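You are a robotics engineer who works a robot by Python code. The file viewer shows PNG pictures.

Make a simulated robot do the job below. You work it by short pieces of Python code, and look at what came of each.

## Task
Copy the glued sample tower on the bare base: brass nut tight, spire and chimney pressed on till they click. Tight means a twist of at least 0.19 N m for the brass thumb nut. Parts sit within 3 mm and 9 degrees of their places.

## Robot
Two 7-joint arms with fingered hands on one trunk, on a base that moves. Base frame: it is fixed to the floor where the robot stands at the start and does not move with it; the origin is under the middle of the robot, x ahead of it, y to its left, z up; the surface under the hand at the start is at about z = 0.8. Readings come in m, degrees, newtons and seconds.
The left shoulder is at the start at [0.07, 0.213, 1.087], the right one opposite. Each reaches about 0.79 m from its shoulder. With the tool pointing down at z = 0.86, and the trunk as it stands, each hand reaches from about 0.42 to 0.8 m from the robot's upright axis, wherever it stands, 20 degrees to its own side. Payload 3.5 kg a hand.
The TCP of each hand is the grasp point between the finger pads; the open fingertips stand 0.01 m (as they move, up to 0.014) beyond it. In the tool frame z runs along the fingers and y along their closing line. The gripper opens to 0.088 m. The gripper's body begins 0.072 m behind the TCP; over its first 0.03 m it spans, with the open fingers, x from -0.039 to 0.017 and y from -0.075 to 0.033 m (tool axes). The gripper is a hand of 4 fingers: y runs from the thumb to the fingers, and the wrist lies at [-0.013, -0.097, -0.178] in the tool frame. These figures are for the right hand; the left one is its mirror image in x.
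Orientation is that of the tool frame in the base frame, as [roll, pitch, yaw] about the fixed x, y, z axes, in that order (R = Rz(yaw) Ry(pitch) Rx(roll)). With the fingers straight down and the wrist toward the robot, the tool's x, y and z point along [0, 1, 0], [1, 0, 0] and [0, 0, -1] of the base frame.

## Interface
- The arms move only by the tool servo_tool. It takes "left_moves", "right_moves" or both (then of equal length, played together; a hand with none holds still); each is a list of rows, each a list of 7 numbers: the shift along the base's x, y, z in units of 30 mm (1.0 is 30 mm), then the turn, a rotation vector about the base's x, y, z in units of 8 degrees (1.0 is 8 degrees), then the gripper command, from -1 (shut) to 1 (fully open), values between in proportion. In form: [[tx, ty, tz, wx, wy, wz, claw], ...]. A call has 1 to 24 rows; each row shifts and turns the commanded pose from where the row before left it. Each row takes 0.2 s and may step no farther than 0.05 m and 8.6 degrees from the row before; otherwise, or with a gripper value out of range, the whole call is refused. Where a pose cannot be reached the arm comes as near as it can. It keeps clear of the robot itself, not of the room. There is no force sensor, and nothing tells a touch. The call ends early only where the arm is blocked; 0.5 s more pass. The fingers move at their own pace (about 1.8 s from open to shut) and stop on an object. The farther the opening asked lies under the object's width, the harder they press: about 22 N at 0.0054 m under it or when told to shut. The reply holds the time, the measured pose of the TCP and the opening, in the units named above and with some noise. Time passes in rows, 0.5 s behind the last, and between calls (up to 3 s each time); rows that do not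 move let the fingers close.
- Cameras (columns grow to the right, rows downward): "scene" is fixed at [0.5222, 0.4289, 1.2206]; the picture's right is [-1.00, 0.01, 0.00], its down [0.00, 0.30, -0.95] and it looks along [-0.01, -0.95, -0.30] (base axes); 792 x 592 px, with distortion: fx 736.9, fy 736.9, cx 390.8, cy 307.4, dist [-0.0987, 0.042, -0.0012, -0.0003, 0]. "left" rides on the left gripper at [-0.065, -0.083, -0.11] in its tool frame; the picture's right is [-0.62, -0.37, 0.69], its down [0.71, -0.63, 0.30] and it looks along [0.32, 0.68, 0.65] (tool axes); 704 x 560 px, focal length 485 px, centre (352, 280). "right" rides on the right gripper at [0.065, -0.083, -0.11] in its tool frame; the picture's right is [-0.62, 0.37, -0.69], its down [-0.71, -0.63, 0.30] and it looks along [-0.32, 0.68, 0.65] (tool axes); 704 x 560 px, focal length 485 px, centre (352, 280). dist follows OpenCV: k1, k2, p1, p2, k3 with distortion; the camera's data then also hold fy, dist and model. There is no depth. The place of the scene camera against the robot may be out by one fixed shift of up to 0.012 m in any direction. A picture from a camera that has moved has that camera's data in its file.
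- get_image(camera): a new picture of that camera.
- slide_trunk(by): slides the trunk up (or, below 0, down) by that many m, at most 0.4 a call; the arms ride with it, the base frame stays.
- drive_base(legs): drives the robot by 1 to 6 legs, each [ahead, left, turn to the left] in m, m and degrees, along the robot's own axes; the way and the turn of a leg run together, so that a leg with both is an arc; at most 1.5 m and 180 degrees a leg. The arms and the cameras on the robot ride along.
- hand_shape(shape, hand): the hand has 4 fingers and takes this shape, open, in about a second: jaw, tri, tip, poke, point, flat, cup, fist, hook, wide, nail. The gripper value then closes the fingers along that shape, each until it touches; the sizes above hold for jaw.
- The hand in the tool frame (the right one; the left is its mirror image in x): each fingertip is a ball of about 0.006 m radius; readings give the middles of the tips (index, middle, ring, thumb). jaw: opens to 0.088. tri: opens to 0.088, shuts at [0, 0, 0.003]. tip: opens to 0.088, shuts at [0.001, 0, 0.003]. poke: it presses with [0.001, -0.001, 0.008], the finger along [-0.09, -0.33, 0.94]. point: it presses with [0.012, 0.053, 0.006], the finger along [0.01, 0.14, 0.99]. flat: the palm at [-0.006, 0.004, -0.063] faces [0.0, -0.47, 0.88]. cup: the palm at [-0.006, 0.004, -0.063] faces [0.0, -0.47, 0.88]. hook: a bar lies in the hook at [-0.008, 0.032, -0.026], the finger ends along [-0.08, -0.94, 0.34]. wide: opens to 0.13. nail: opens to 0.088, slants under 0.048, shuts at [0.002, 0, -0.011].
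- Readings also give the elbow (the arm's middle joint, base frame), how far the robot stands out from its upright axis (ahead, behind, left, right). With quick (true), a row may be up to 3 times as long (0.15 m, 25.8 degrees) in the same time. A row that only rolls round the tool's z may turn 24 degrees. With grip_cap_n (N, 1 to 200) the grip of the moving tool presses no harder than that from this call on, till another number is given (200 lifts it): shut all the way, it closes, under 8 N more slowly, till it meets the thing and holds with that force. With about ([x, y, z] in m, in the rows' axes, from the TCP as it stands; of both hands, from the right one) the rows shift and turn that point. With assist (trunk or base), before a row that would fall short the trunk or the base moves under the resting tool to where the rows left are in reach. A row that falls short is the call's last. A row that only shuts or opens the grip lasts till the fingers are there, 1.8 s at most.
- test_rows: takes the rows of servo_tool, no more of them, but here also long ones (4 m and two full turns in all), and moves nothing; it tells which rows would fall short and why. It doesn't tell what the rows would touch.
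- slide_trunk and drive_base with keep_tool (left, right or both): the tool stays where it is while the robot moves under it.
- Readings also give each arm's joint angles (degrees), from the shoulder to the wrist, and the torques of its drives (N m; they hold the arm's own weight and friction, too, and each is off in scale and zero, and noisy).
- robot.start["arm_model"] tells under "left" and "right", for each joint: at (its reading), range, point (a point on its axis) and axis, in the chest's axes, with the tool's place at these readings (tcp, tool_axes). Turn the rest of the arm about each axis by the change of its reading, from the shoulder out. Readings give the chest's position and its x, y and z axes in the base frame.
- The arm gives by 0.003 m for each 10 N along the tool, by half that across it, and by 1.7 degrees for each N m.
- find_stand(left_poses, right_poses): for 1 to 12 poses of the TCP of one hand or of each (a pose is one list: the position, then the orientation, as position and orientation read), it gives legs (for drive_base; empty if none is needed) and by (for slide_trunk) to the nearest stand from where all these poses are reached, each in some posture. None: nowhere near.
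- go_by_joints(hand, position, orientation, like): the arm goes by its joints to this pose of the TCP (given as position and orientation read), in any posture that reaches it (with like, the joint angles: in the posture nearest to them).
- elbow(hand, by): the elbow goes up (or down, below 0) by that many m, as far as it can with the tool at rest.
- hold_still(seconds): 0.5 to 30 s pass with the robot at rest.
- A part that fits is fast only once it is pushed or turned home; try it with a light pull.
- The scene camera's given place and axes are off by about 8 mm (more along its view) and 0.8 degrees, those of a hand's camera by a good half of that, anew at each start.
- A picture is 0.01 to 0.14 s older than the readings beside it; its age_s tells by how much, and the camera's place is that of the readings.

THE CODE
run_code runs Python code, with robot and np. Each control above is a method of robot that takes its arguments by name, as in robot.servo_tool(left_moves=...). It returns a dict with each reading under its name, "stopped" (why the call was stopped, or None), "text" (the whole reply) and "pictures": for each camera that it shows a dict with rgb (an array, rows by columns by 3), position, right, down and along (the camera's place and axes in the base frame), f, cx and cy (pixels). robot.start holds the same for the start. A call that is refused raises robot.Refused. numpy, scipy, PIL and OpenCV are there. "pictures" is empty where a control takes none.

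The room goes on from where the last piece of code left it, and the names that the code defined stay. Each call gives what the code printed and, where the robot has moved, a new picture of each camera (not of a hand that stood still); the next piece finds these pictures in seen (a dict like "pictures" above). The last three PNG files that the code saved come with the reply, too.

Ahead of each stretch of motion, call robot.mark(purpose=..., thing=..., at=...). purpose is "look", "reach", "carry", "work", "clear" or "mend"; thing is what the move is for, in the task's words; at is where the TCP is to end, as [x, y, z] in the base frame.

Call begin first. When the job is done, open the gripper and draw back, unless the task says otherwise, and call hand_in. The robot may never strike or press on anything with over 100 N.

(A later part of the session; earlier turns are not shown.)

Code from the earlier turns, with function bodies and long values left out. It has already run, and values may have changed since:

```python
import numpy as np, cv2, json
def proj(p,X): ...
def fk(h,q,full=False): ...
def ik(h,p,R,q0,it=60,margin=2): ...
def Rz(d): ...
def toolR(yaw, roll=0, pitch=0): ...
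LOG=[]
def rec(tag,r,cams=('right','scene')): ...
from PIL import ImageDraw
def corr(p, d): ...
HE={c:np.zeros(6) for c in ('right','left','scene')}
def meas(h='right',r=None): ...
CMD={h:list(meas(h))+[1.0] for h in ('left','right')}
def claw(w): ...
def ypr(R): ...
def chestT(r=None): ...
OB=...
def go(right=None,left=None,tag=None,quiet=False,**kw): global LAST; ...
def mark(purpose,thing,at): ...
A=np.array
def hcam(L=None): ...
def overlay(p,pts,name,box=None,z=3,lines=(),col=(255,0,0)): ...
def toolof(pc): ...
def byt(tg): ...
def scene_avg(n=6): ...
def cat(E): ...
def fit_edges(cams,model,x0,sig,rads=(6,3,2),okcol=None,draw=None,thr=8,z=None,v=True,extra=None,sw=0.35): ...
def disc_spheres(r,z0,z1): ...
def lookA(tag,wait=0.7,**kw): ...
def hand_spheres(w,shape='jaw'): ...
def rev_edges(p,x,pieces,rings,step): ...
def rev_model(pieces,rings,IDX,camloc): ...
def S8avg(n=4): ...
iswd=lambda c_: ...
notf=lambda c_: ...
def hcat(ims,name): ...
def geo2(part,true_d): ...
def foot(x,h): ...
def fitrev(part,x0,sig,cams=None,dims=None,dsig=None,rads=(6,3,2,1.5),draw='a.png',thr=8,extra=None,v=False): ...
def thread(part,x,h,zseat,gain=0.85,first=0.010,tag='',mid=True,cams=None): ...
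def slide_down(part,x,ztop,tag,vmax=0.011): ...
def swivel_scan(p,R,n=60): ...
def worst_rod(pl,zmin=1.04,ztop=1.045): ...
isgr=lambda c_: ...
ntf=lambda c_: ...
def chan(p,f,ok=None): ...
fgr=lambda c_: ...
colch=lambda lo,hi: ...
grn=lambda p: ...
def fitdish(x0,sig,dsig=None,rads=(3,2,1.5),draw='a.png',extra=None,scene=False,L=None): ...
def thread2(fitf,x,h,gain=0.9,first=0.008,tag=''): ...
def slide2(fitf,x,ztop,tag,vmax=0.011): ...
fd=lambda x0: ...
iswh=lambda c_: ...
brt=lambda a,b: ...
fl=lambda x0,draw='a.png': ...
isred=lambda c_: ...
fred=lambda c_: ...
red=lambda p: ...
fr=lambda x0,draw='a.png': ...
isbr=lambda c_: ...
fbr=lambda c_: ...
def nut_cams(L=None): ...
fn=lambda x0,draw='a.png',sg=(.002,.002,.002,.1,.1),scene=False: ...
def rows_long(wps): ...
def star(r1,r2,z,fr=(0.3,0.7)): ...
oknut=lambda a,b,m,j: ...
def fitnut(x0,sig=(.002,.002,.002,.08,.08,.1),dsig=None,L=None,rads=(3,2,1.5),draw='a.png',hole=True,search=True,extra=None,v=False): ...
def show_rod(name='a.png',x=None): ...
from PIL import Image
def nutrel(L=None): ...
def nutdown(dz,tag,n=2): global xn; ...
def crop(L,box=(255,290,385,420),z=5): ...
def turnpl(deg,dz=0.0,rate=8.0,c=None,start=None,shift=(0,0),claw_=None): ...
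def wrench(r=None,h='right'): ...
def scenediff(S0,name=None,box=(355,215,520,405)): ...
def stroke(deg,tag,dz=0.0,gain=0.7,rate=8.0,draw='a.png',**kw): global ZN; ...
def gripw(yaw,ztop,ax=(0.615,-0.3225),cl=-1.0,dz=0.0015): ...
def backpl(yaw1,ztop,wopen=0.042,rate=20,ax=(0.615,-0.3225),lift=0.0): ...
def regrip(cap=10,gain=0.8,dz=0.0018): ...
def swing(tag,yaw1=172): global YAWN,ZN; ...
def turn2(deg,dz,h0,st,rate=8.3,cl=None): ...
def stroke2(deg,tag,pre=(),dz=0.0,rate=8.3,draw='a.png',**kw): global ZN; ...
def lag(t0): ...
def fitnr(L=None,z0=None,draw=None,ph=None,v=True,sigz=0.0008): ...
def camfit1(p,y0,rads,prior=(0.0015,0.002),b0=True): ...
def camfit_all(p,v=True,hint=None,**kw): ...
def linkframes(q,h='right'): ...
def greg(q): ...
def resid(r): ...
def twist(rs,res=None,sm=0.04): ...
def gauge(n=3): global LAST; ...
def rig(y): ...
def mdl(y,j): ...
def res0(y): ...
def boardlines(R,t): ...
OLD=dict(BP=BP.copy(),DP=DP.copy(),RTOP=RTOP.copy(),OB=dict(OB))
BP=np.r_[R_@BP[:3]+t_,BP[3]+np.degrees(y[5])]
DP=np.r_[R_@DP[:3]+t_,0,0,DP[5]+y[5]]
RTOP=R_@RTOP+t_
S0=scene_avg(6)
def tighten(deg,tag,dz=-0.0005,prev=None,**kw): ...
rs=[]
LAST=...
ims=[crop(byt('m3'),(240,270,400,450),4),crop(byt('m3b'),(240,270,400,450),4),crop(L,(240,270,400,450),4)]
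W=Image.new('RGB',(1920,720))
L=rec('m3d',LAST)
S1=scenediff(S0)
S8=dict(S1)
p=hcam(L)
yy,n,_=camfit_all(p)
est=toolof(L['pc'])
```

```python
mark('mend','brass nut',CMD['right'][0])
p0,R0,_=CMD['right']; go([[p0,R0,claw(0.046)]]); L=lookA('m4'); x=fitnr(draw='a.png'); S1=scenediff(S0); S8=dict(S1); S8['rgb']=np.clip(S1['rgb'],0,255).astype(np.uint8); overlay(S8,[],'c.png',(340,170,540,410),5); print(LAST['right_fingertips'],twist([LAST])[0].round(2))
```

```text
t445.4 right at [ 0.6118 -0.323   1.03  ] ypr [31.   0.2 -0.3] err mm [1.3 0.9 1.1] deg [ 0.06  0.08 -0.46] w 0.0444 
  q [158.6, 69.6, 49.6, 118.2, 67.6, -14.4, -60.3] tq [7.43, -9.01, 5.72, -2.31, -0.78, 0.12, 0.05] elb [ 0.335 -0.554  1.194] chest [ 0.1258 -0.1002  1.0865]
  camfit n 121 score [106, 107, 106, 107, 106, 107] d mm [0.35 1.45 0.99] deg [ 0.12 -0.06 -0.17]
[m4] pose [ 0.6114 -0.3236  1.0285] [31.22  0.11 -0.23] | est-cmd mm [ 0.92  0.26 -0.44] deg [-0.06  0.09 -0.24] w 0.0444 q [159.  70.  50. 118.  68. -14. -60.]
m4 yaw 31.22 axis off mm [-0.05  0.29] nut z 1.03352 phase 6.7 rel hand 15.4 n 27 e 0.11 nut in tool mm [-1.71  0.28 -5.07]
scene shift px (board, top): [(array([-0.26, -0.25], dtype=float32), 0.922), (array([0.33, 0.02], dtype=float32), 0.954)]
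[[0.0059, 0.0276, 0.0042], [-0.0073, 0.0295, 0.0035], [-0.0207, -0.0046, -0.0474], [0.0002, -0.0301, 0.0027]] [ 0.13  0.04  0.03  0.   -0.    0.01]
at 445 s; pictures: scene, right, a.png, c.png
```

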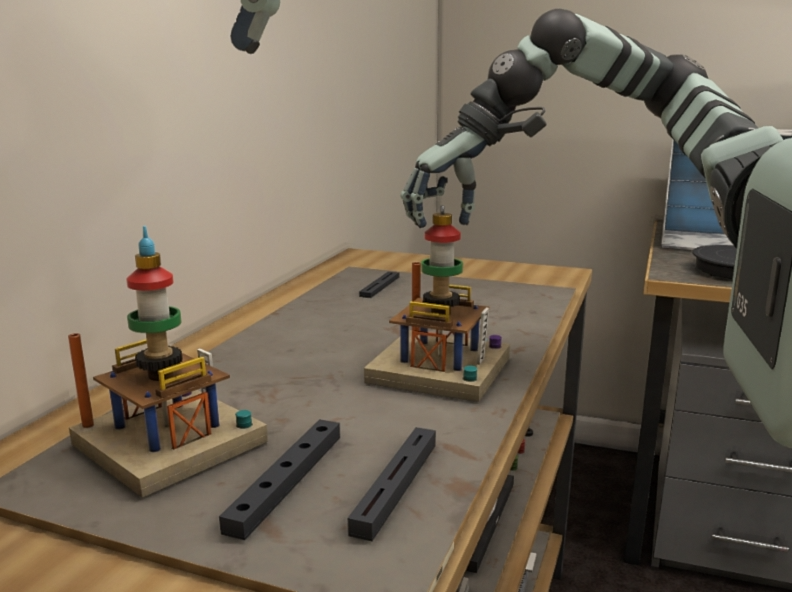

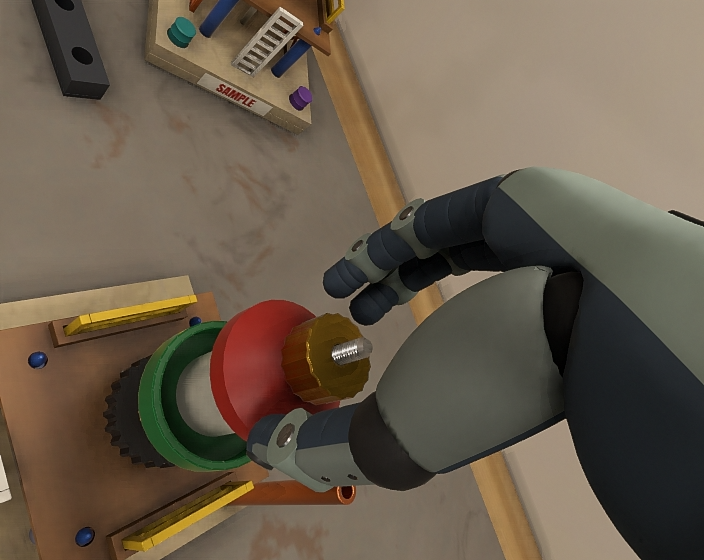

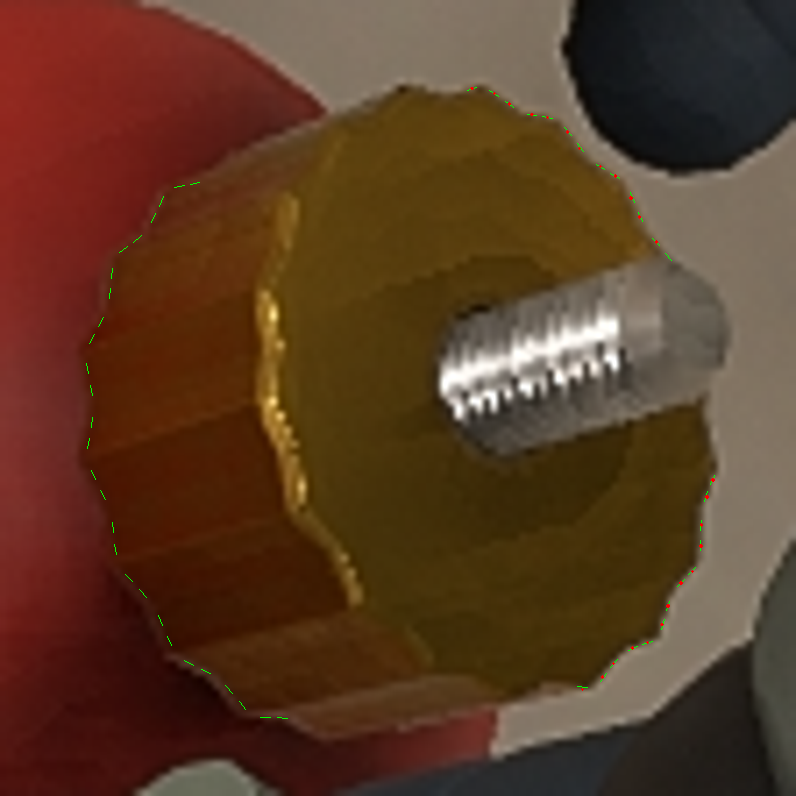

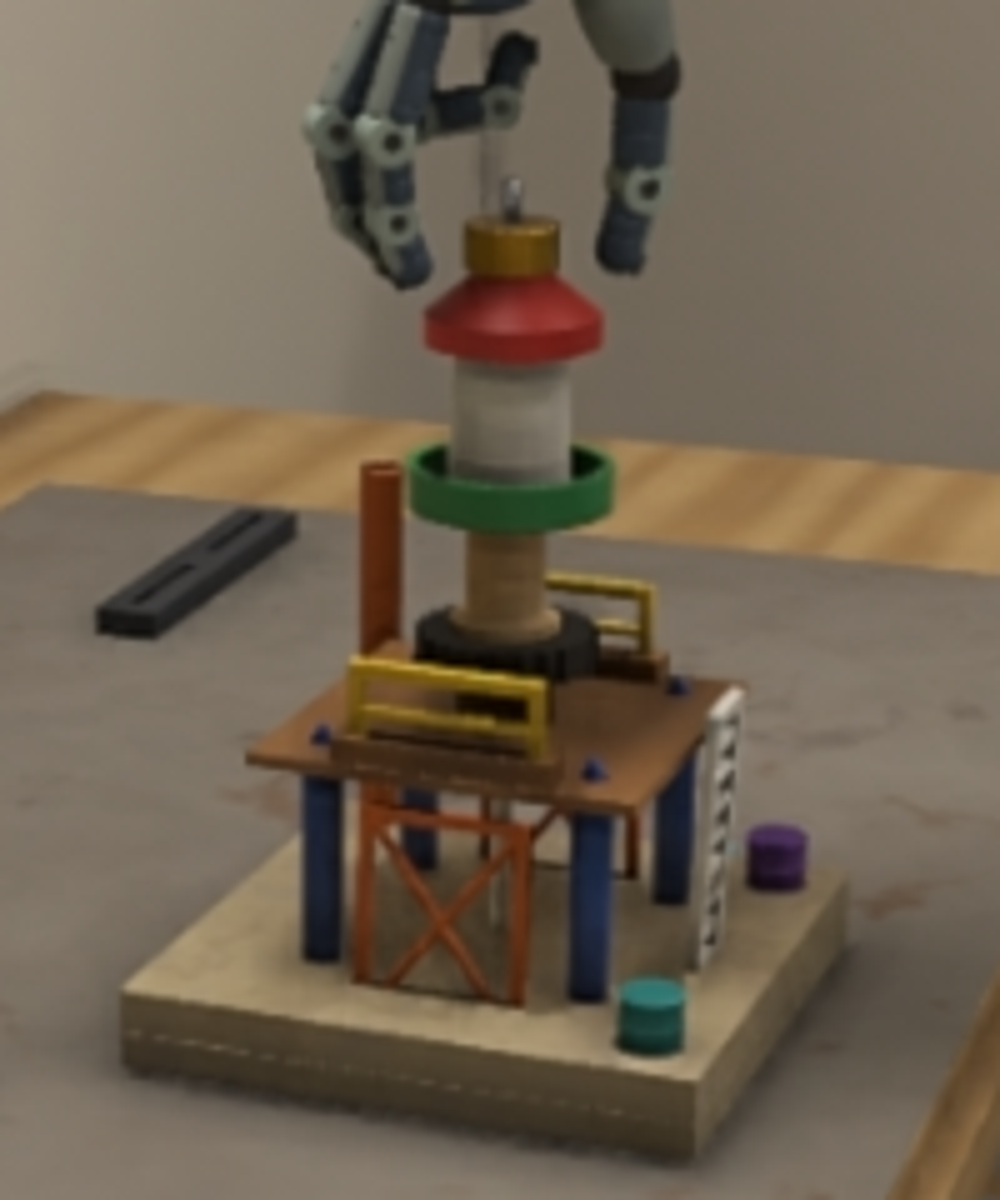

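```python
from scipy.ndimage import map_coordinates, gaussian_filter1d
def rodstrip(L,rt,zs,ws,off=0.0):
    pc=L['pc']; d_=(pc['position']-rt)[:2]; d_/=np.linalg.norm(d_); e=A([-d_[1],d_[0],0]); ax=np.r_[L['nut'][:2],0]
    X=ax+np.r_[d_,0]*off+zs[None,:,None]*A([0,0,1.])+ws[:,None,None]*e; uv=proj(pc,X.reshape(-1,3)); img=pc['rgb'].astype(float)
    return np.stack([map_coordinates(img[...,c],[uv[:,1]-.5,uv[:,0]-.5],order=3) for c in range(3)],-1).reshape(len(ws),len(zs),3)
zs=np.arange(1.016,1.052,0.00004); ws=np.arange(-0.004,0.004,0.00004); rows=[]; prof={}
for t in ('t4','t6','t8','t10','t12','t13','t14','t15','m1','m2','m3','m4'):
    L=byt(t); rt=OLD['RTOP'] if t[0]=='t' else RTOP; S_=rodstrip(L,rt,zs,ws); im=Image.fromarray(np.clip(S_*1.3,0,255).astype(np.uint8)); ImageDraw.Draw(im).text((3,3),t); rows.append(im)
    prof[t]=S_[70:130].mean(0)
W=Image.new('RGB',(1800,1200)); [W.paste(im,(900*(i//6),200*(i%6))) for i,im in enumerate(rows)]; W.save('a.png')
for t,P_ in prof.items():
    yb=P_[:,0]-P_[:,2]; b=P_[:,2]
    def edge(sig,z0,z1,sgn):
        g=sgn*np.gradient(gaussian_filter1d(sig,3)); m=(zs>z0)&(zs<z1); i=np.argmax(np.where(m,g,-9)); w=np.clip(g[i-10:i+11]-0.4*g[i],0,None); return (zs[i-10:i+11]*w).sum()/w.sum()
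    zj=edge(np.sqrt(np.clip(b,0,None)),1.028,1.0365,1); print(t,'junction',round(zj*1000,2),'cam elev',round(np.degrees(np.arctan2(byt(t)['pc']['position'][2]-1.033,np.linalg.norm((byt(t)['pc']['position']-RTOP)[:2]))),1))
```

```text
t4 junction 1032.36 cam elev 47.1
t6 junction 1031.71 cam elev 47.0
t8 junction 1030.85 cam elev 47.3
t10 junction 1030.03 cam elev 47.1
t12 junction 1029.79 cam elev 47.4
t13 junction 1028.95 cam elev 46.8
t14 junction 1028.78 cam elev 46.3
t15 junction 1028.85 cam elev 45.9
m1 junction 1029.09 cam elev 47.5
m2 junction 1029.13 cam elev 45.3
m3 junction 1029.14 cam elev 45.0
m4 junction 1029.77 cam elev 45.2
at 445 s; pictures: a.png
```

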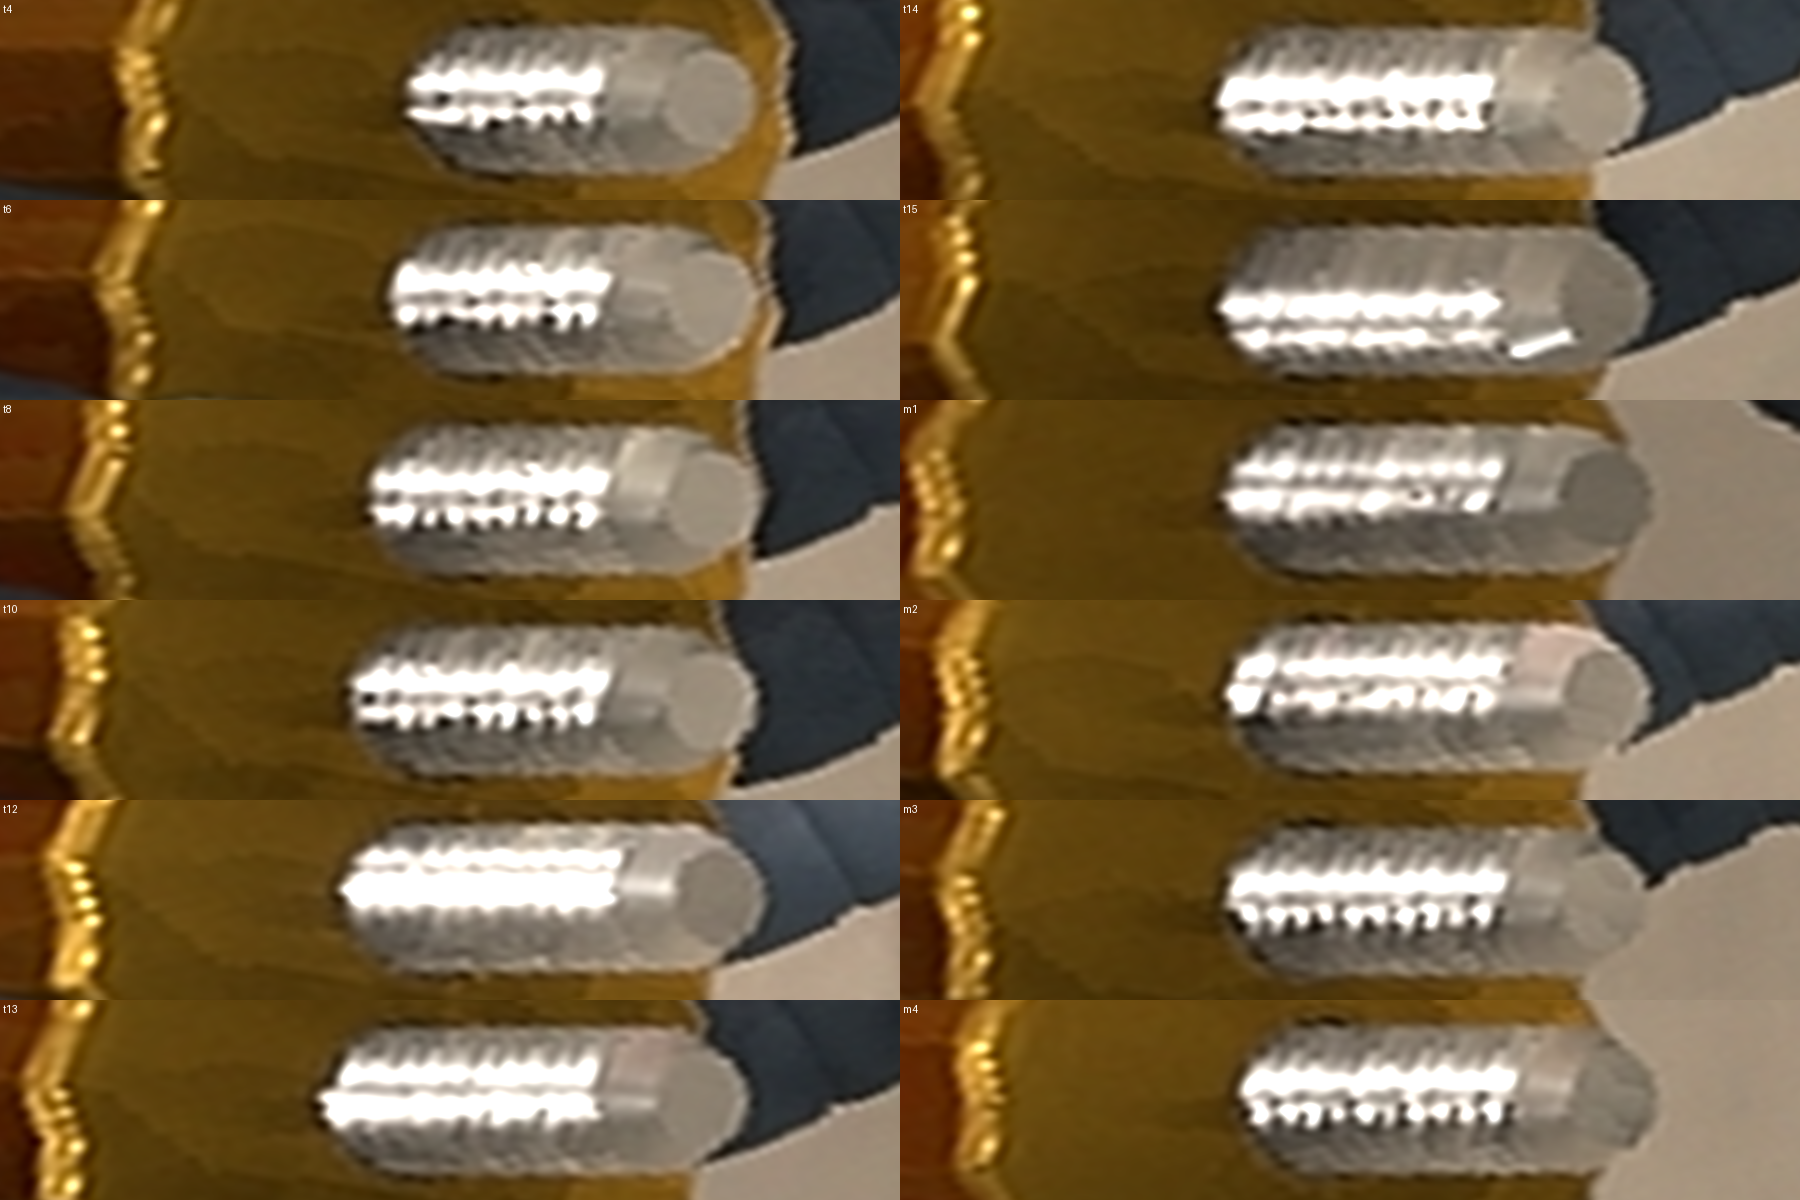

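```python
zs=np.arange(1.028,1.048,0.00002); ws=np.arange(-0.0032,0.0032,0.00002); rows=[]
def protr(L,rt):
    S_=rodstrip(L,rt,zs,ws,off=0.003); b=np.clip(S_[...,2],0,None); r_=np.clip(S_[...,0],0,None)
    out=[]
    # junction: brass -> steel, over the middle of the rod (curved edge corrected)
    e1=[];e2=[]
    for k in range(60,260,10):
        w=ws[k]; sag=(0.003-np.sqrt(0.003**2-w*w))*np.tan(np.radians(46))
        sat=b[k]/np.maximum(r_[k],20); g=np.gradient(gaussian_filter1d(sat,6)); m=(zs>1.030)&(zs<1.0385); i=np.argmax(np.where(m,g,-9)); ww=np.clip(g[i-20:i+21]-0.4*g[i],0,None); e1.append((zs[i-20:i+21]*ww).sum()/ww.sum()-sag)
    P_=b[120:175].mean(0); g=-np.gradient(gaussian_filter1d(P_,6)); m=(zs>1.0415)&(zs<1.0455); i=np.argmax(np.where(m,g,-9)); ww=np.clip(g[i-20:i+21]-0.4*g[i],0,None); zt=(zs[i-20:i+21]*ww).sum()/ww.sum()
    return np.median(e1),zt,S_
for t,ang in (('t4',386),('t6',662),('t8',937),('t10',1212),('t13',1460),('t14',1480),('m1',0),('m2',0),('m3',0),('m3b',0),('m3d',0),('m4',0)):
    L=byt(t); zj,zt,S_=protr(L,OLD['RTOP'] if t[0]=='t' else RTOP); print(t,ang,round(zj*1000,2),round(zt*1000,2),'out',round((zt-zj)*1000,2),'pred',round(ang/360,2))
    im=Image.fromarray(np.clip(S_,0,255).astype(np.uint8)).resize((950,160)); d=ImageDraw.Draw(im); d.text((3,3),t)
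    for z in (zj,zt): d.line([((z-zs[0])/0.00002*0.95,0),((z-zs[0])/0.00002*0.95,160)],fill=(0,255,0))
    rows.append(im)
W=Image.new('RGB',(1900,960)); [W.paste(im,(950*(i//6),160*(i%6))) for i,im in enumerate(rows)]; W.save('a.png')
```

```text
t4 386 1035.45 1042.8 out 7.36 pred 1.07
t6 662 1034.73 1043.14 out 8.41 pred 1.84
t8 937 1033.89 1043.09 out 9.21 pred 2.6
t10 1212 1033.09 1043.05 out 9.96 pred 3.37
t13 1460 1032.22 1042.58 out 10.36 pred 4.06
t14 1480 1031.88 1042.41 out 10.53 pred 4.11
m1 0 1032.31 1042.6 out 10.29 pred 0.0
m2 0 1032.12 1041.41 out 9.29 pred 0.0
m3 0 1032.06 1042.86 out 10.8 pred 0.0
m3b 0 1032.06 1042.82 out 10.76 pred 0.0
m3d 0 1032.24 1042.85 out 10.61 pred 0.0
m4 0 1032.69 1043.14 out 10.45 pred 0.0
at 445 s; pictures: a.png
```

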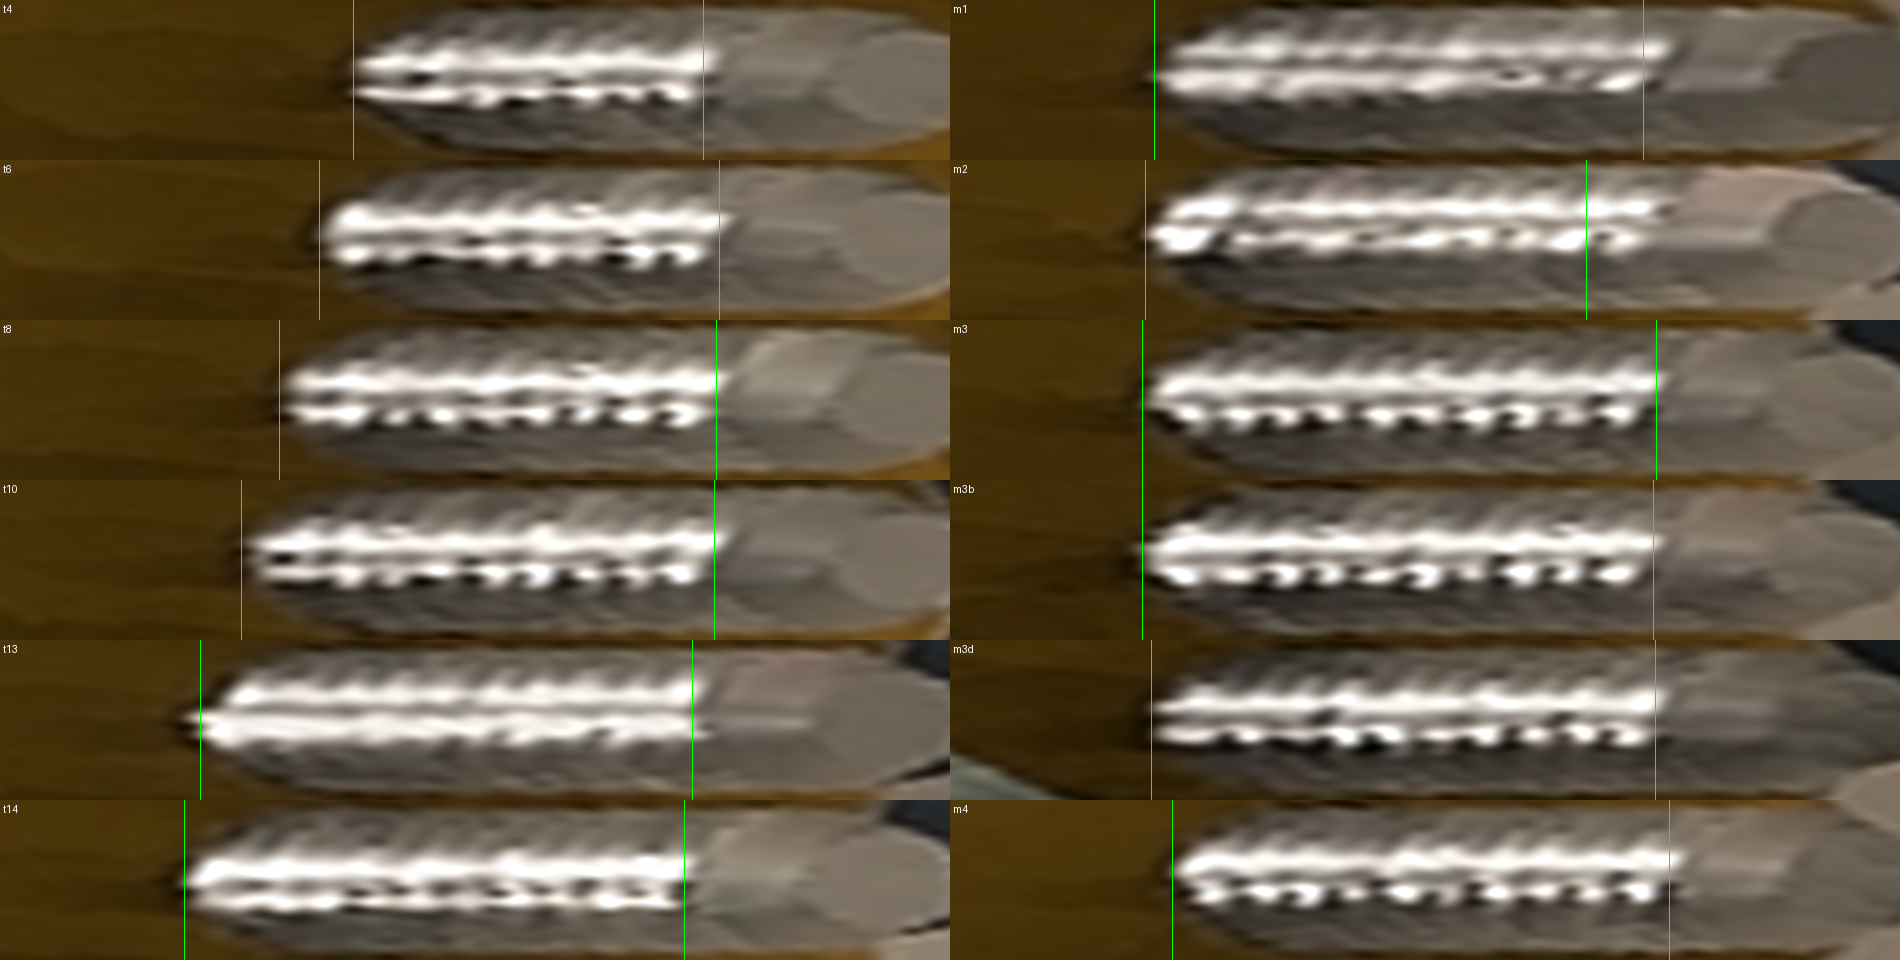

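```python
def sstrip(img,rt,zs,ws,Sc):
    d_=(Sc['position']-rt)[:2]; d_/=np.linalg.norm(d_); e=A([-d_[1],d_[0],0])
    X=np.r_[rt[:2],0]+zs[None,:,None]*A([0,0,1.])+ws[:,None,None]*e; uv=proj(Sc,X.reshape(-1,3))
    return np.stack([map_coordinates(img[...,c].astype(float),[uv[:,1]-.5,uv[:,0]-.5],order=3) for c in range(3)],-1).reshape(len(ws),len(zs),3)
Sn=scene_avg(12); zs=np.arange(0.99,1.055,0.0001); ws=np.arange(-0.026,0.026,0.0001); rows=[]
def sedge(sig,z0,z1,sgn):
    g=sgn*np.gradient(gaussian_filter1d(sig,3)); m=(zs>z0)&(zs<z1); i=np.argmax(np.where(m,g,-9)); w=np.clip(g[i-15:i+16]-0.3*g[i],0,None); return round((zs[i-15:i+16]*w).sum()/w.sum()*1000,2)
for nm,img,rt in [(t,byt(t)['p']['scene']['rgb'],OLD['RTOP']) for t in ('b2','b3','b4','b5')]+[('S0',S0['rgb'],RTOP)]+[(t,byt(t)['p']['scene']['rgb'],RTOP) for t in ('m1','m4')]+[('now',Sn['rgb'],RTOP)]:
    S_=sstrip(img,rt,zs,ws,Sn); P_=S_[200:320].mean(0); Q_=np.r_[S_[170:210],S_[310:350]].mean(0)
    print(nm,'nut bottom (g/r)',sedge(P_[:,1]/P_[:,0],1.014,1.022,1),'nut top front (b/r)',sedge(Q_[:,2]/Q_[:,0],1.028,1.038,-(-1)),'roof bottom',sedge(P_[:,1]/P_[:,0],0.992,1.002,-1))
    im=Image.fromarray(np.clip(S_*1.4,0,255).astype(np.uint8).transpose(1,0,2)[::-1]).resize((470,588)); ImageDraw.Draw(im).text((3,3),nm); rows.append(im)
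W=Image.new('RGB',(1880,1176)); [W.paste(im,(470*(i%4),588*(i//4))) for i,im in enumerate(rows)]; W.save('a.png')
```

```text
b2 nut bottom (g/r) 1019.62 nut top front (b/r) 1032.44 roof bottom 994.81
b3 nut bottom (g/r) 1019.28 nut top front (b/r) 1032.05 roof bottom 994.73
b4 nut bottom (g/r) 1018.65 nut top front (b/r) 1030.87 roof bottom 994.81
b5 nut bottom (g/r) 1018.14 nut top front (b/r) 1034.29 roof bottom 994.73
S0 nut bottom (g/r) 1017.52 nut top front (b/r) 1029.06 roof bottom 994.07
m1 nut bottom (g/r) 1017.66 nut top front (b/r) 1029.08 roof bottom 994.07
m4 nut bottom (g/r) 1018.0 nut top front (b/r) 1029.16 roof bottom 994.2
now nut bottom (g/r) 1018.01 nut top front (b/r) 1029.14 roof bottom 994.21
at 445 s; pictures: a.png
```

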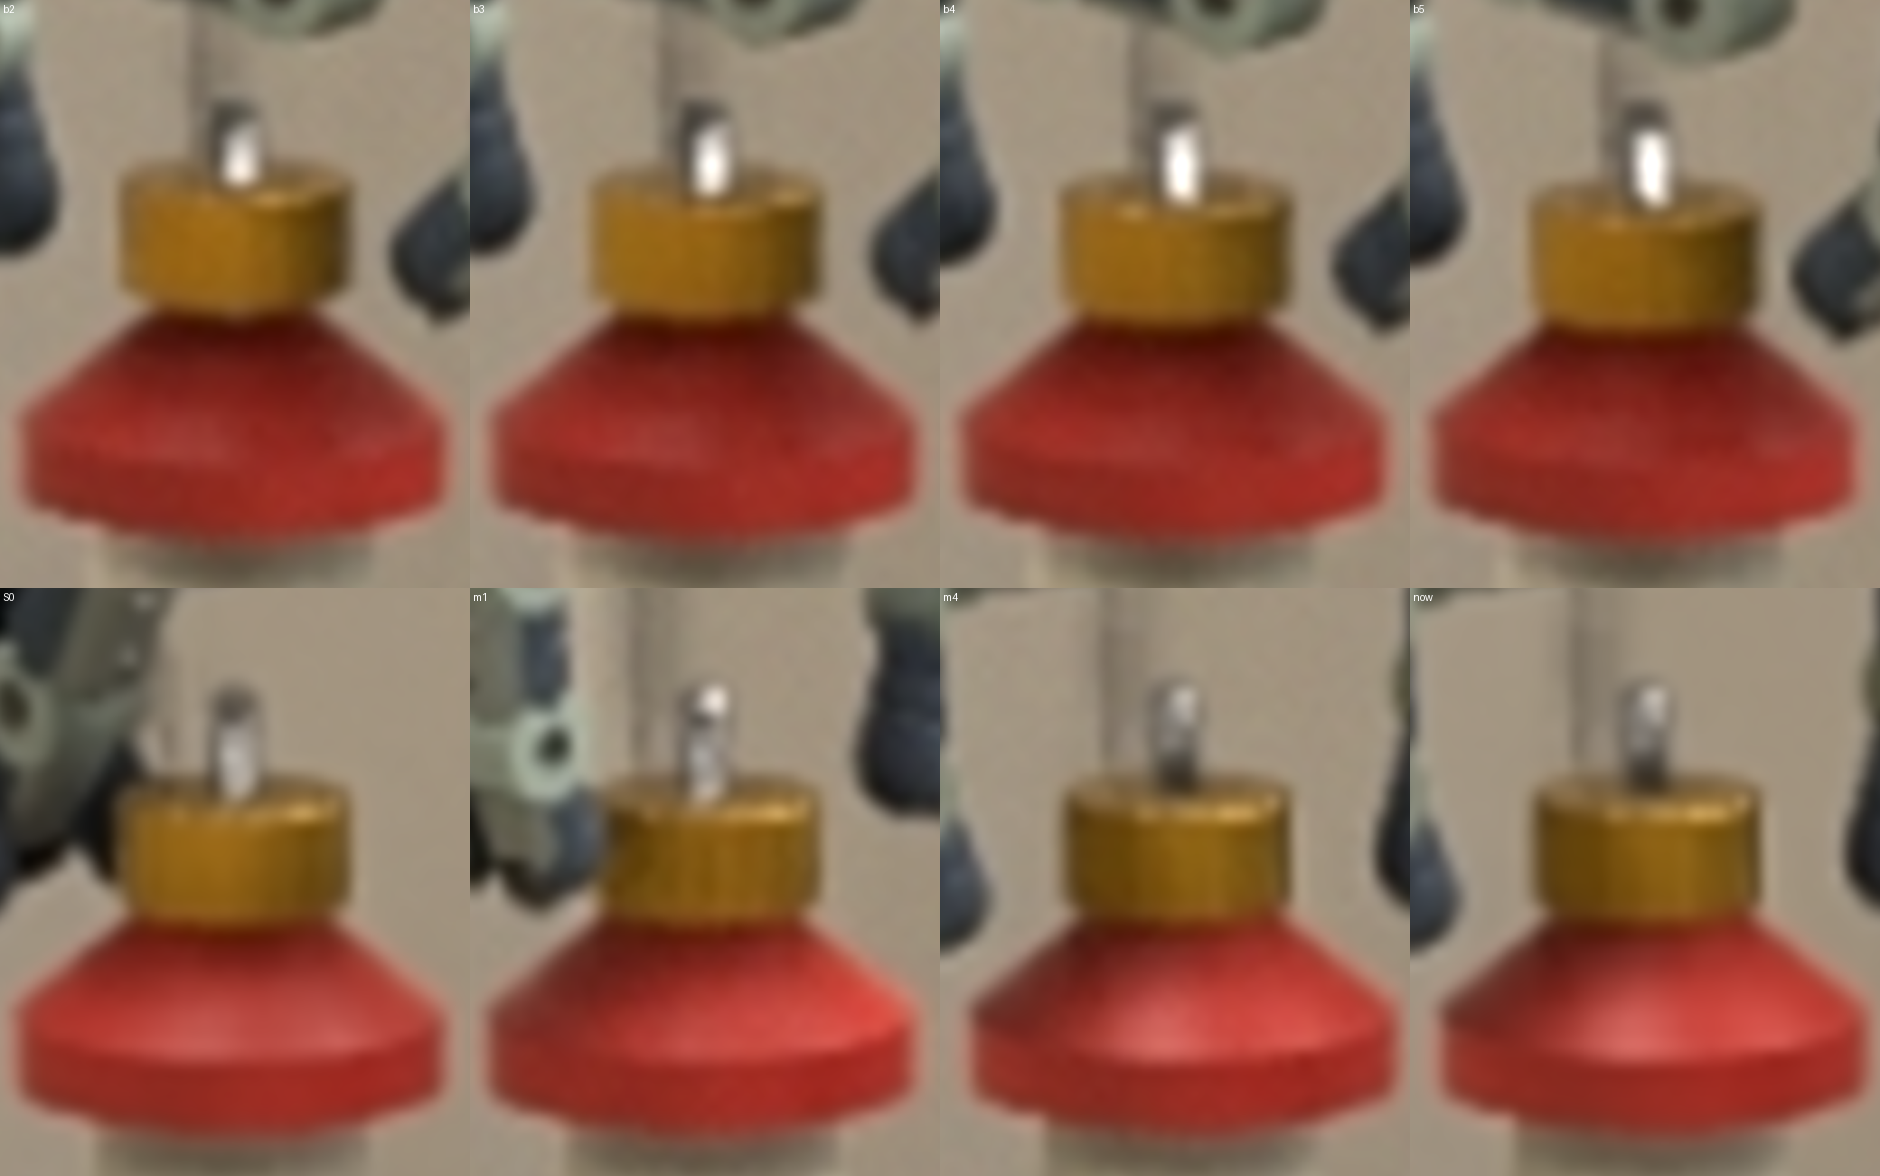

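```python
HT0=A([-0.0002,0.0010]); ZN=1.0331
mark('work','brass nut',[RTOP[0],RTOP[1],1.029])
LOG[-1]['nut'][2]=1.0331
pre=regrip(dz=0.0040,gain=0.9); pre[1][2]=claw(0.012); ph=np.degrees(LOG[-1]['nut'][3]); tot=0; RAMP=[]
for i in range(9):
    L=LOG[-1]; st=pre[-1] if i==0 else CMD['right']
    go((pre if i==0 else [])+turn2(-14,0,L['ht'],st,rate=7.5),quiet=True,grip_cap_n=14)
    L=rec(f'r{i}',LAST); p=hcam(L); yy,n,_=camfit_all(p,v=False); L['pc']=corr(p,yy[:6]); L['cmd']=CMD['right'][:2]; est=toolof(L['pc'])
    good=np.linalg.norm(est[0]-CMD['right'][0])<0.0025
    if good: CMD['right'][:2]=est
    x=fitnr(v=False); ph2=np.degrees(x[3]); adv=(ph-ph2+3)%20-3; ph=ph2; tot+=adv; w=twist([LAST])[0]; th=LAST['right_fingertips'][3]
    RAMP.append((tot,w[5])); print(i,'yaw',ypr(est[1])[0],'adv',round(adv,1),'total',round(tot,1),'twist',round(w[5],3),'F',w[:3].round(1),'nut in tool',(L['ht']*1000).round(1),'thumb',th,'w',LAST['right_grip_width'])
    if (adv<6 and i>0) or th[0]>0.0022 or not good or abs(w[0])>3.5: break
p0,R0,_=CMD['right']; go([[p0,R0,claw(0.044)]],quiet=True); L=lookA('r_end'); x=fitnr(draw='a.png'); print('adv after release',round((ph-np.degrees(x[3])+10)%20-10,1),twist([LAST])[0].round(2)); scenediff(S0);
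```

```text
0 yaw 17.29 adv 0.9 total 0.9 twist 0.09 F [-0.5  0.5 -3.4] nut in tool [-1.   1.4 -5.1] thumb [-0.0027, -0.016, 0.002] w 0.0186
1 yaw 4.23 adv 0.3 total 1.2 twist 0.134 F [-2.6 -1.4 -2.4] nut in tool [-1.6  1.8 -4.2] thumb [-0.0014, -0.0161, 0.0014] w 0.0194
  camfit n 123 score [75, 82, 78, 79, 75, 83] d mm [0.52 1.02 0.02] deg [ 0.29 -0.24 -0.48]
[r_end] pose [ 0.6105 -0.3247  1.0297] [3.86 0.04 0.31] | est-cmd mm [-0.47 -1.21  0.57] deg [-0.05  0.11 -0.36] w 0.0435 q [158.  61.  51. 124.  76.  -4. -26.]
r_end yaw 3.86 axis off mm [0.19 0.35] nut z 1.03362 phase 5.9 rel hand 2.0 n 21 e 0.12 nut in tool mm [-0.38  2.25 -3.9 ]
adv after release -0.4 [ 0.09  0.22  0.22  0.   -0.    0.01]
scene shift px (board, top): [(array([-1.03, -0.32], dtype=float32), 0.909), (array([ 0.15, -0.17], dtype=float32), 0.968)]
at 451 s; pictures: scene, right, a.png
```

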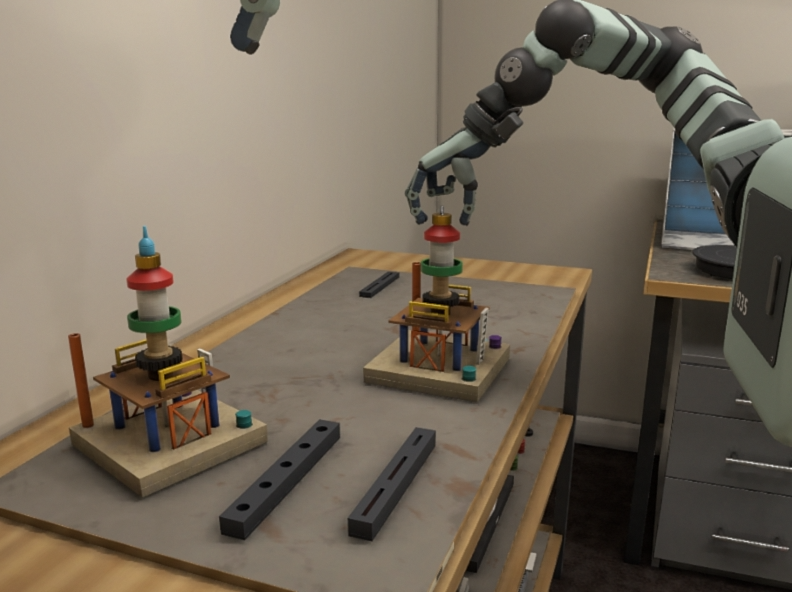

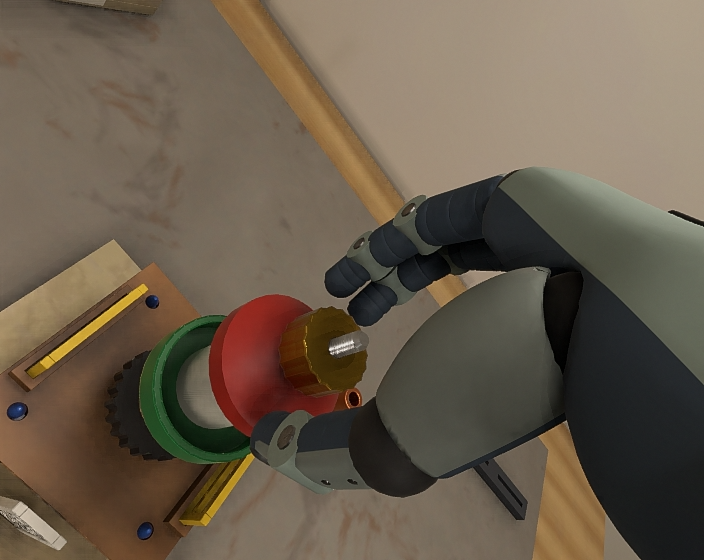

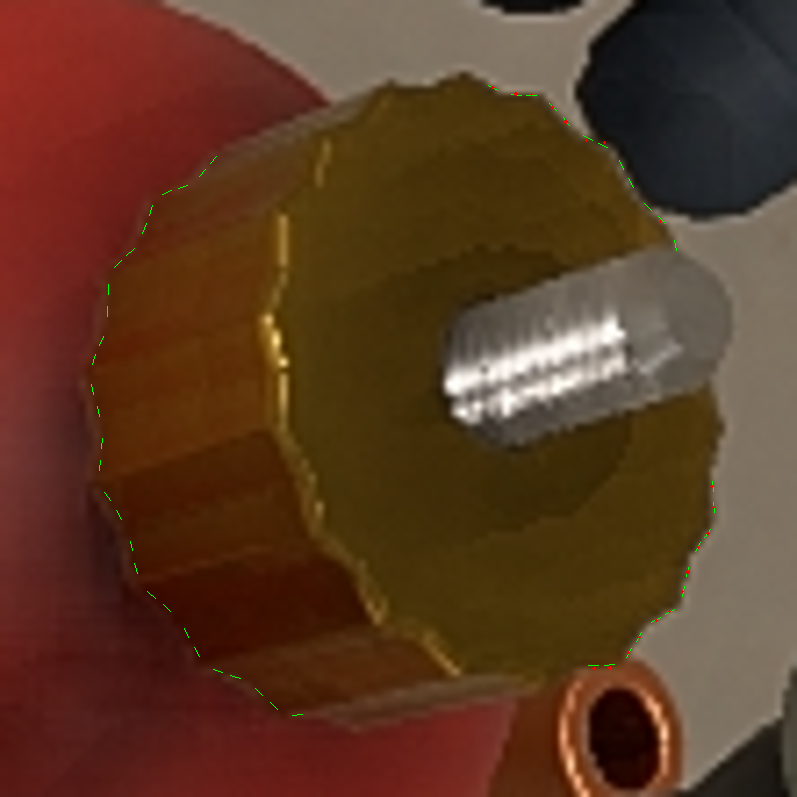

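```python
print(LAST['clock'],LAST['right_fingertips'],LAST['right_grip_width'])
def towerfit_scene(S,y0=(0,0,0),draw=None):
    # planar pose of the tower from the scene camera: board edges and deck edges
    h=0.0801; E=[]
    def segm(a,b,n): 
        t=np.linspace(0.06,0.94,n)[:,None]; a=A(a,float); b=A(b,float); return a*(1-t)+b*t,np.tile((b-a)/np.linalg.norm(b-a),(n,1))
    E=[segm([h,h,0],[-h,h,0],24),segm([-h,h,0],[-h,-h,0],20),segm([h,h,0],[h,0,0],10),segm([h,h,0],[h,h,-0.024],5),segm([-h,-h,0],[-h,-h,-0.024],5),segm([-h,h,0],[-h,h,-0.024],5),segm([-h,-h,0],[-0.066,-h,0],3)]
    P_,T_=cat(E)
    def md(y,j):
        R=Rz(BP[3]+np.degrees(y[2])); return P_@R.T+BP[:3]+A([y[0],y[1],0]),T_@R.T
    return fit_edges([S],md,y0,[.003,.003,.05],rads=(2,2,1.5),thr=4,draw=draw,v=False,z=6)
def as8(S): q=dict(S); q['rgb']=np.clip(S['rgb'],0,255).astype(np.uint8); return q
Sn=scene_avg(8)
for nm,S in (('S0 (after mishap 1)',as8(S0)),('now',as8(Sn))):
    y=towerfit_scene(S,draw='a.png'); print(nm,(y[:2]*1000).round(2),np.degrees(y[2]).round(2))
for t in ('m1','m2','m3','m4','r0','r1','r_end'):
    q=dict(Sn); q['rgb']=byt(t)['p']['scene']['rgb']; y=towerfit_scene(q); print(t,(y[:2]*1000).round(2),np.degrees(y[2]).round(2))
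overlay(as8(Sn),[],'b.png',(340,170,540,410),5);
```

```text
450.9 [[0.0063, 0.0279, 0.0029], [-0.0067, 0.0276, 0.0031], [-0.0217, -0.0055, -0.0477], [-0.0003, -0.0291, 0.0023]] 0.0435
S0 (after mishap 1) [-0.4   1.71] 0.01
now [0.35 1.2 ] -0.73
m1 [-0.38  1.8 ] -0.01
m2 [-0.39  1.81] 0.01
m3 [-0.39  1.75] -0.01
m4 [-0.19  1.15] -0.14
r0 [-0.22  1.15] -0.17
r1 [0.34 1.22] -0.74
r_end [0.36 1.2 ] -0.72
at 451 s; pictures: a.png, b.png
```

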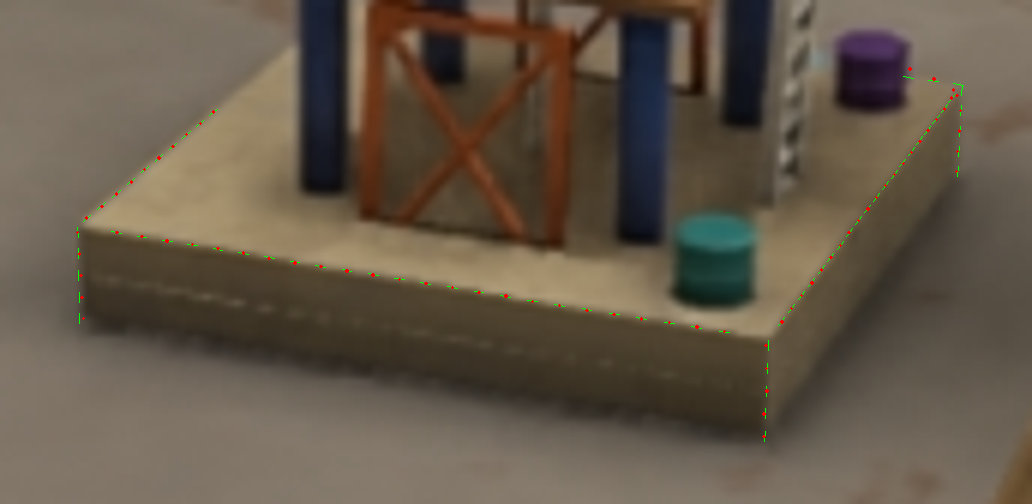

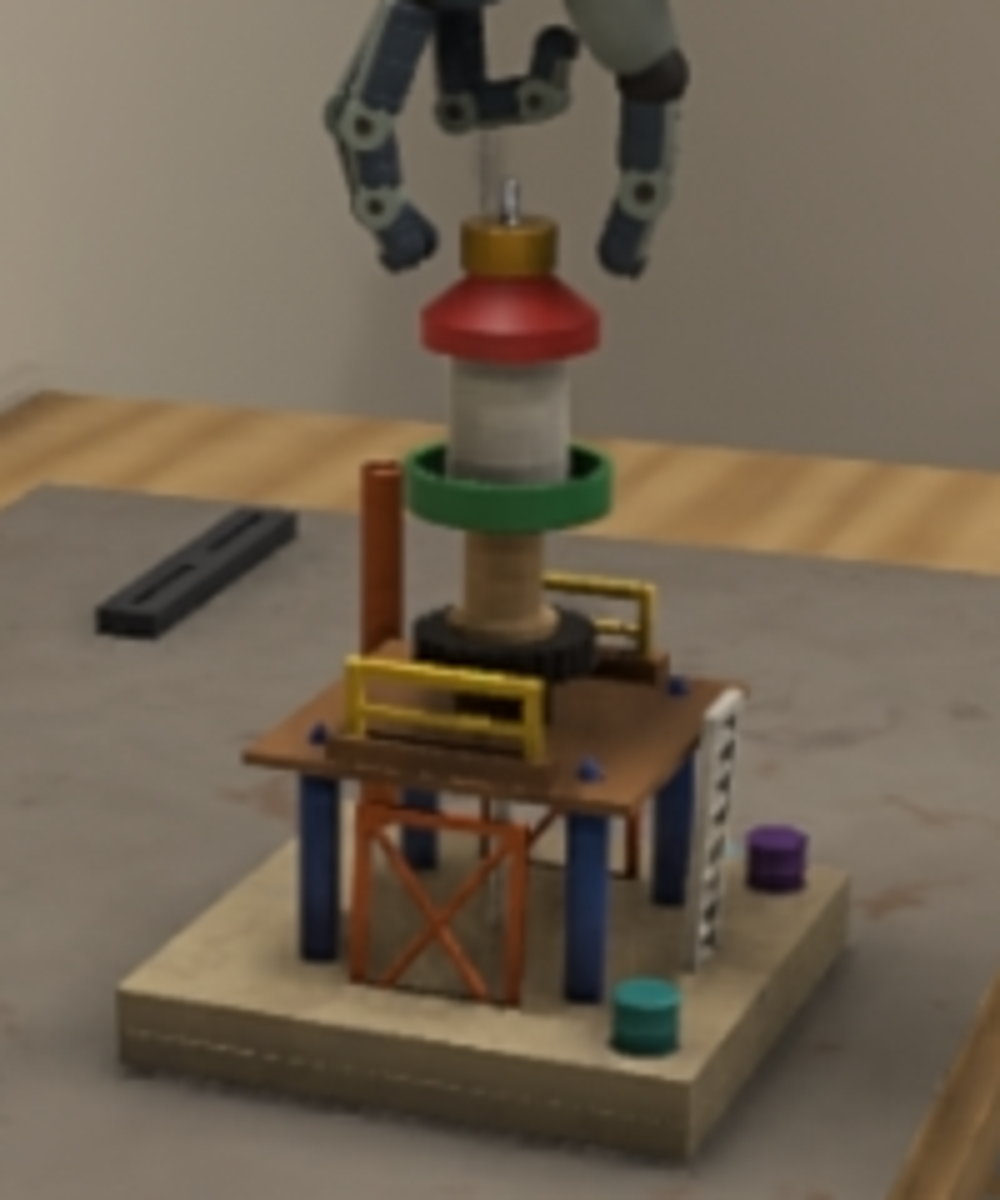

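```python
def movetower(dx,dy,dyaw):
    global BP,DP,RTOP
    c=BP[:3].copy(); R_=Rz(dyaw); f=lambda p:R_@(A(p,float)-c)+c+A([dx,dy,0])
    for k,v in list(OB.items()):
        if abs(v[0]-c[0])<0.085 and abs(v[1]-c[1])<0.085: q=f([v[0],v[1],0]); OB[k]=(q[0],q[1],v[2],v[3])
    DP=np.r_[f(DP[:3]),0,0,DP[5]+np.radians(dyaw)]; RTOP=f(RTOP); BP=np.r_[f(BP[:3]),BP[3]+dyaw]
movetower(0.00074,-0.0005,-0.73); S0=Sn
L=rec('r_end2',LAST); p=hcam(L); yy,n,_=camfit_all(p); L['pc']=corr(p,yy[:6]); est=toolof(L['pc']); CMD['right'][:2]=est; print(est[0],ypr(est[1])); x=fitnr()
print(HE.keys(),{k:np.round(v,4) for k,v in HE.items()}); print(CMD['left'][0],ypr(CMD['left'][1]),CMD['left'][2],meas('left')[0],LAST['left_joint angles'])
print(robot.start['arm_model']['left']['range'])
cp,cR=chestT(); NC=A([RTOP[0],RTOP[1],1.0265])
def sideW(psi,back=0.0,tilt=10,cl=0.0,c=None):
    R=toolR(psi+90,-(90-tilt)); return [(NC if c is None else c)-R[:,2]*(0.003+back),R,cl]
q=A(LAST['left_joint angles'])
for psi in (-70,-90,-110,-130,-150):
    w=sideW(psi); q,e=ik('left',cR.T@(w[0]-cp),cR.T@w[1],q); pts=fk('left',q,True)[2]; print(psi,q.round(),round(e*1000,1),'elbow',(cR@pts[3]+cp).round(3),'wrist',(cR@pts[5]+cp).round(3))
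```

```text
camfit n 124 score [96, 97, 96, 97, 97, 97] d mm [0.64 0.18 0.81] deg [-0.07 -0.03 -0.08]
[ 0.6112 -0.3252  1.0296] [3.29 0.04 0.25]
r_end2 yaw 3.29 axis off mm [0.14 0.3 ] nut z 1.03351 phase 5.3 rel hand 2.0 n 22 e 0.14 nut in tool mm [-0.39  2.27 -3.89]
dict_keys(['right', 'left', 'scene']) {'right': array([ 0.0029,  0.0047,  0.0045, -0.0036, -0.0019,  0.0018]), 'left': array([-0.0009,  0.0006, -0.0021, -0.0075,  0.0023,  0.0008]), 'scene': array([-0.0017,  0.0027, -0.0009, -0.011 , -0.0048,  0.0053])}
[0.5619 0.2849 1.2697] [  9.7  -0.3 -45. ] 1.0 [0.5628 0.2817 1.2705] [157.2, 67.1, 78.6, 115.0, 69.1, 15.6, -44.3]
[[-66.0, 170.0], [-23.0, 147.0], [-147.0, 147.0], [2.0, 144.0], [-84.0, 84.0], [-115.0, 115.0], [-172.0, 172.0]]
-70 [115. -17.  69.  95.  24.  55.  52.] 0.1 elbow [0.425 0.057 1.196] wrist [ 0.461 -0.189  1.045]
-90 [122. -15.  48.  92. -17.  34.  38.] 0.1 elbow [0.417 0.069 1.219] wrist [ 0.517 -0.145  1.045]
-110 [115. -15.  39.  74. -37.   6.  32.] 0.1 elbow [0.433 0.074 1.184] wrist [ 0.584 -0.123  1.045]
-130 [ 95. -21.  43.  35. -49. -33.  38.] 0.0 elbow [0.443 0.047 1.089] wrist [ 0.655 -0.125  1.045]
-150 [ 88. -21.  79.  29.  -5. -68.  -5.] 33.5 elbow [0.44  0.037 1.072] wrist [ 0.682 -0.13   1.048]
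at 451 s; pictures: none, as the robot has not moved
```

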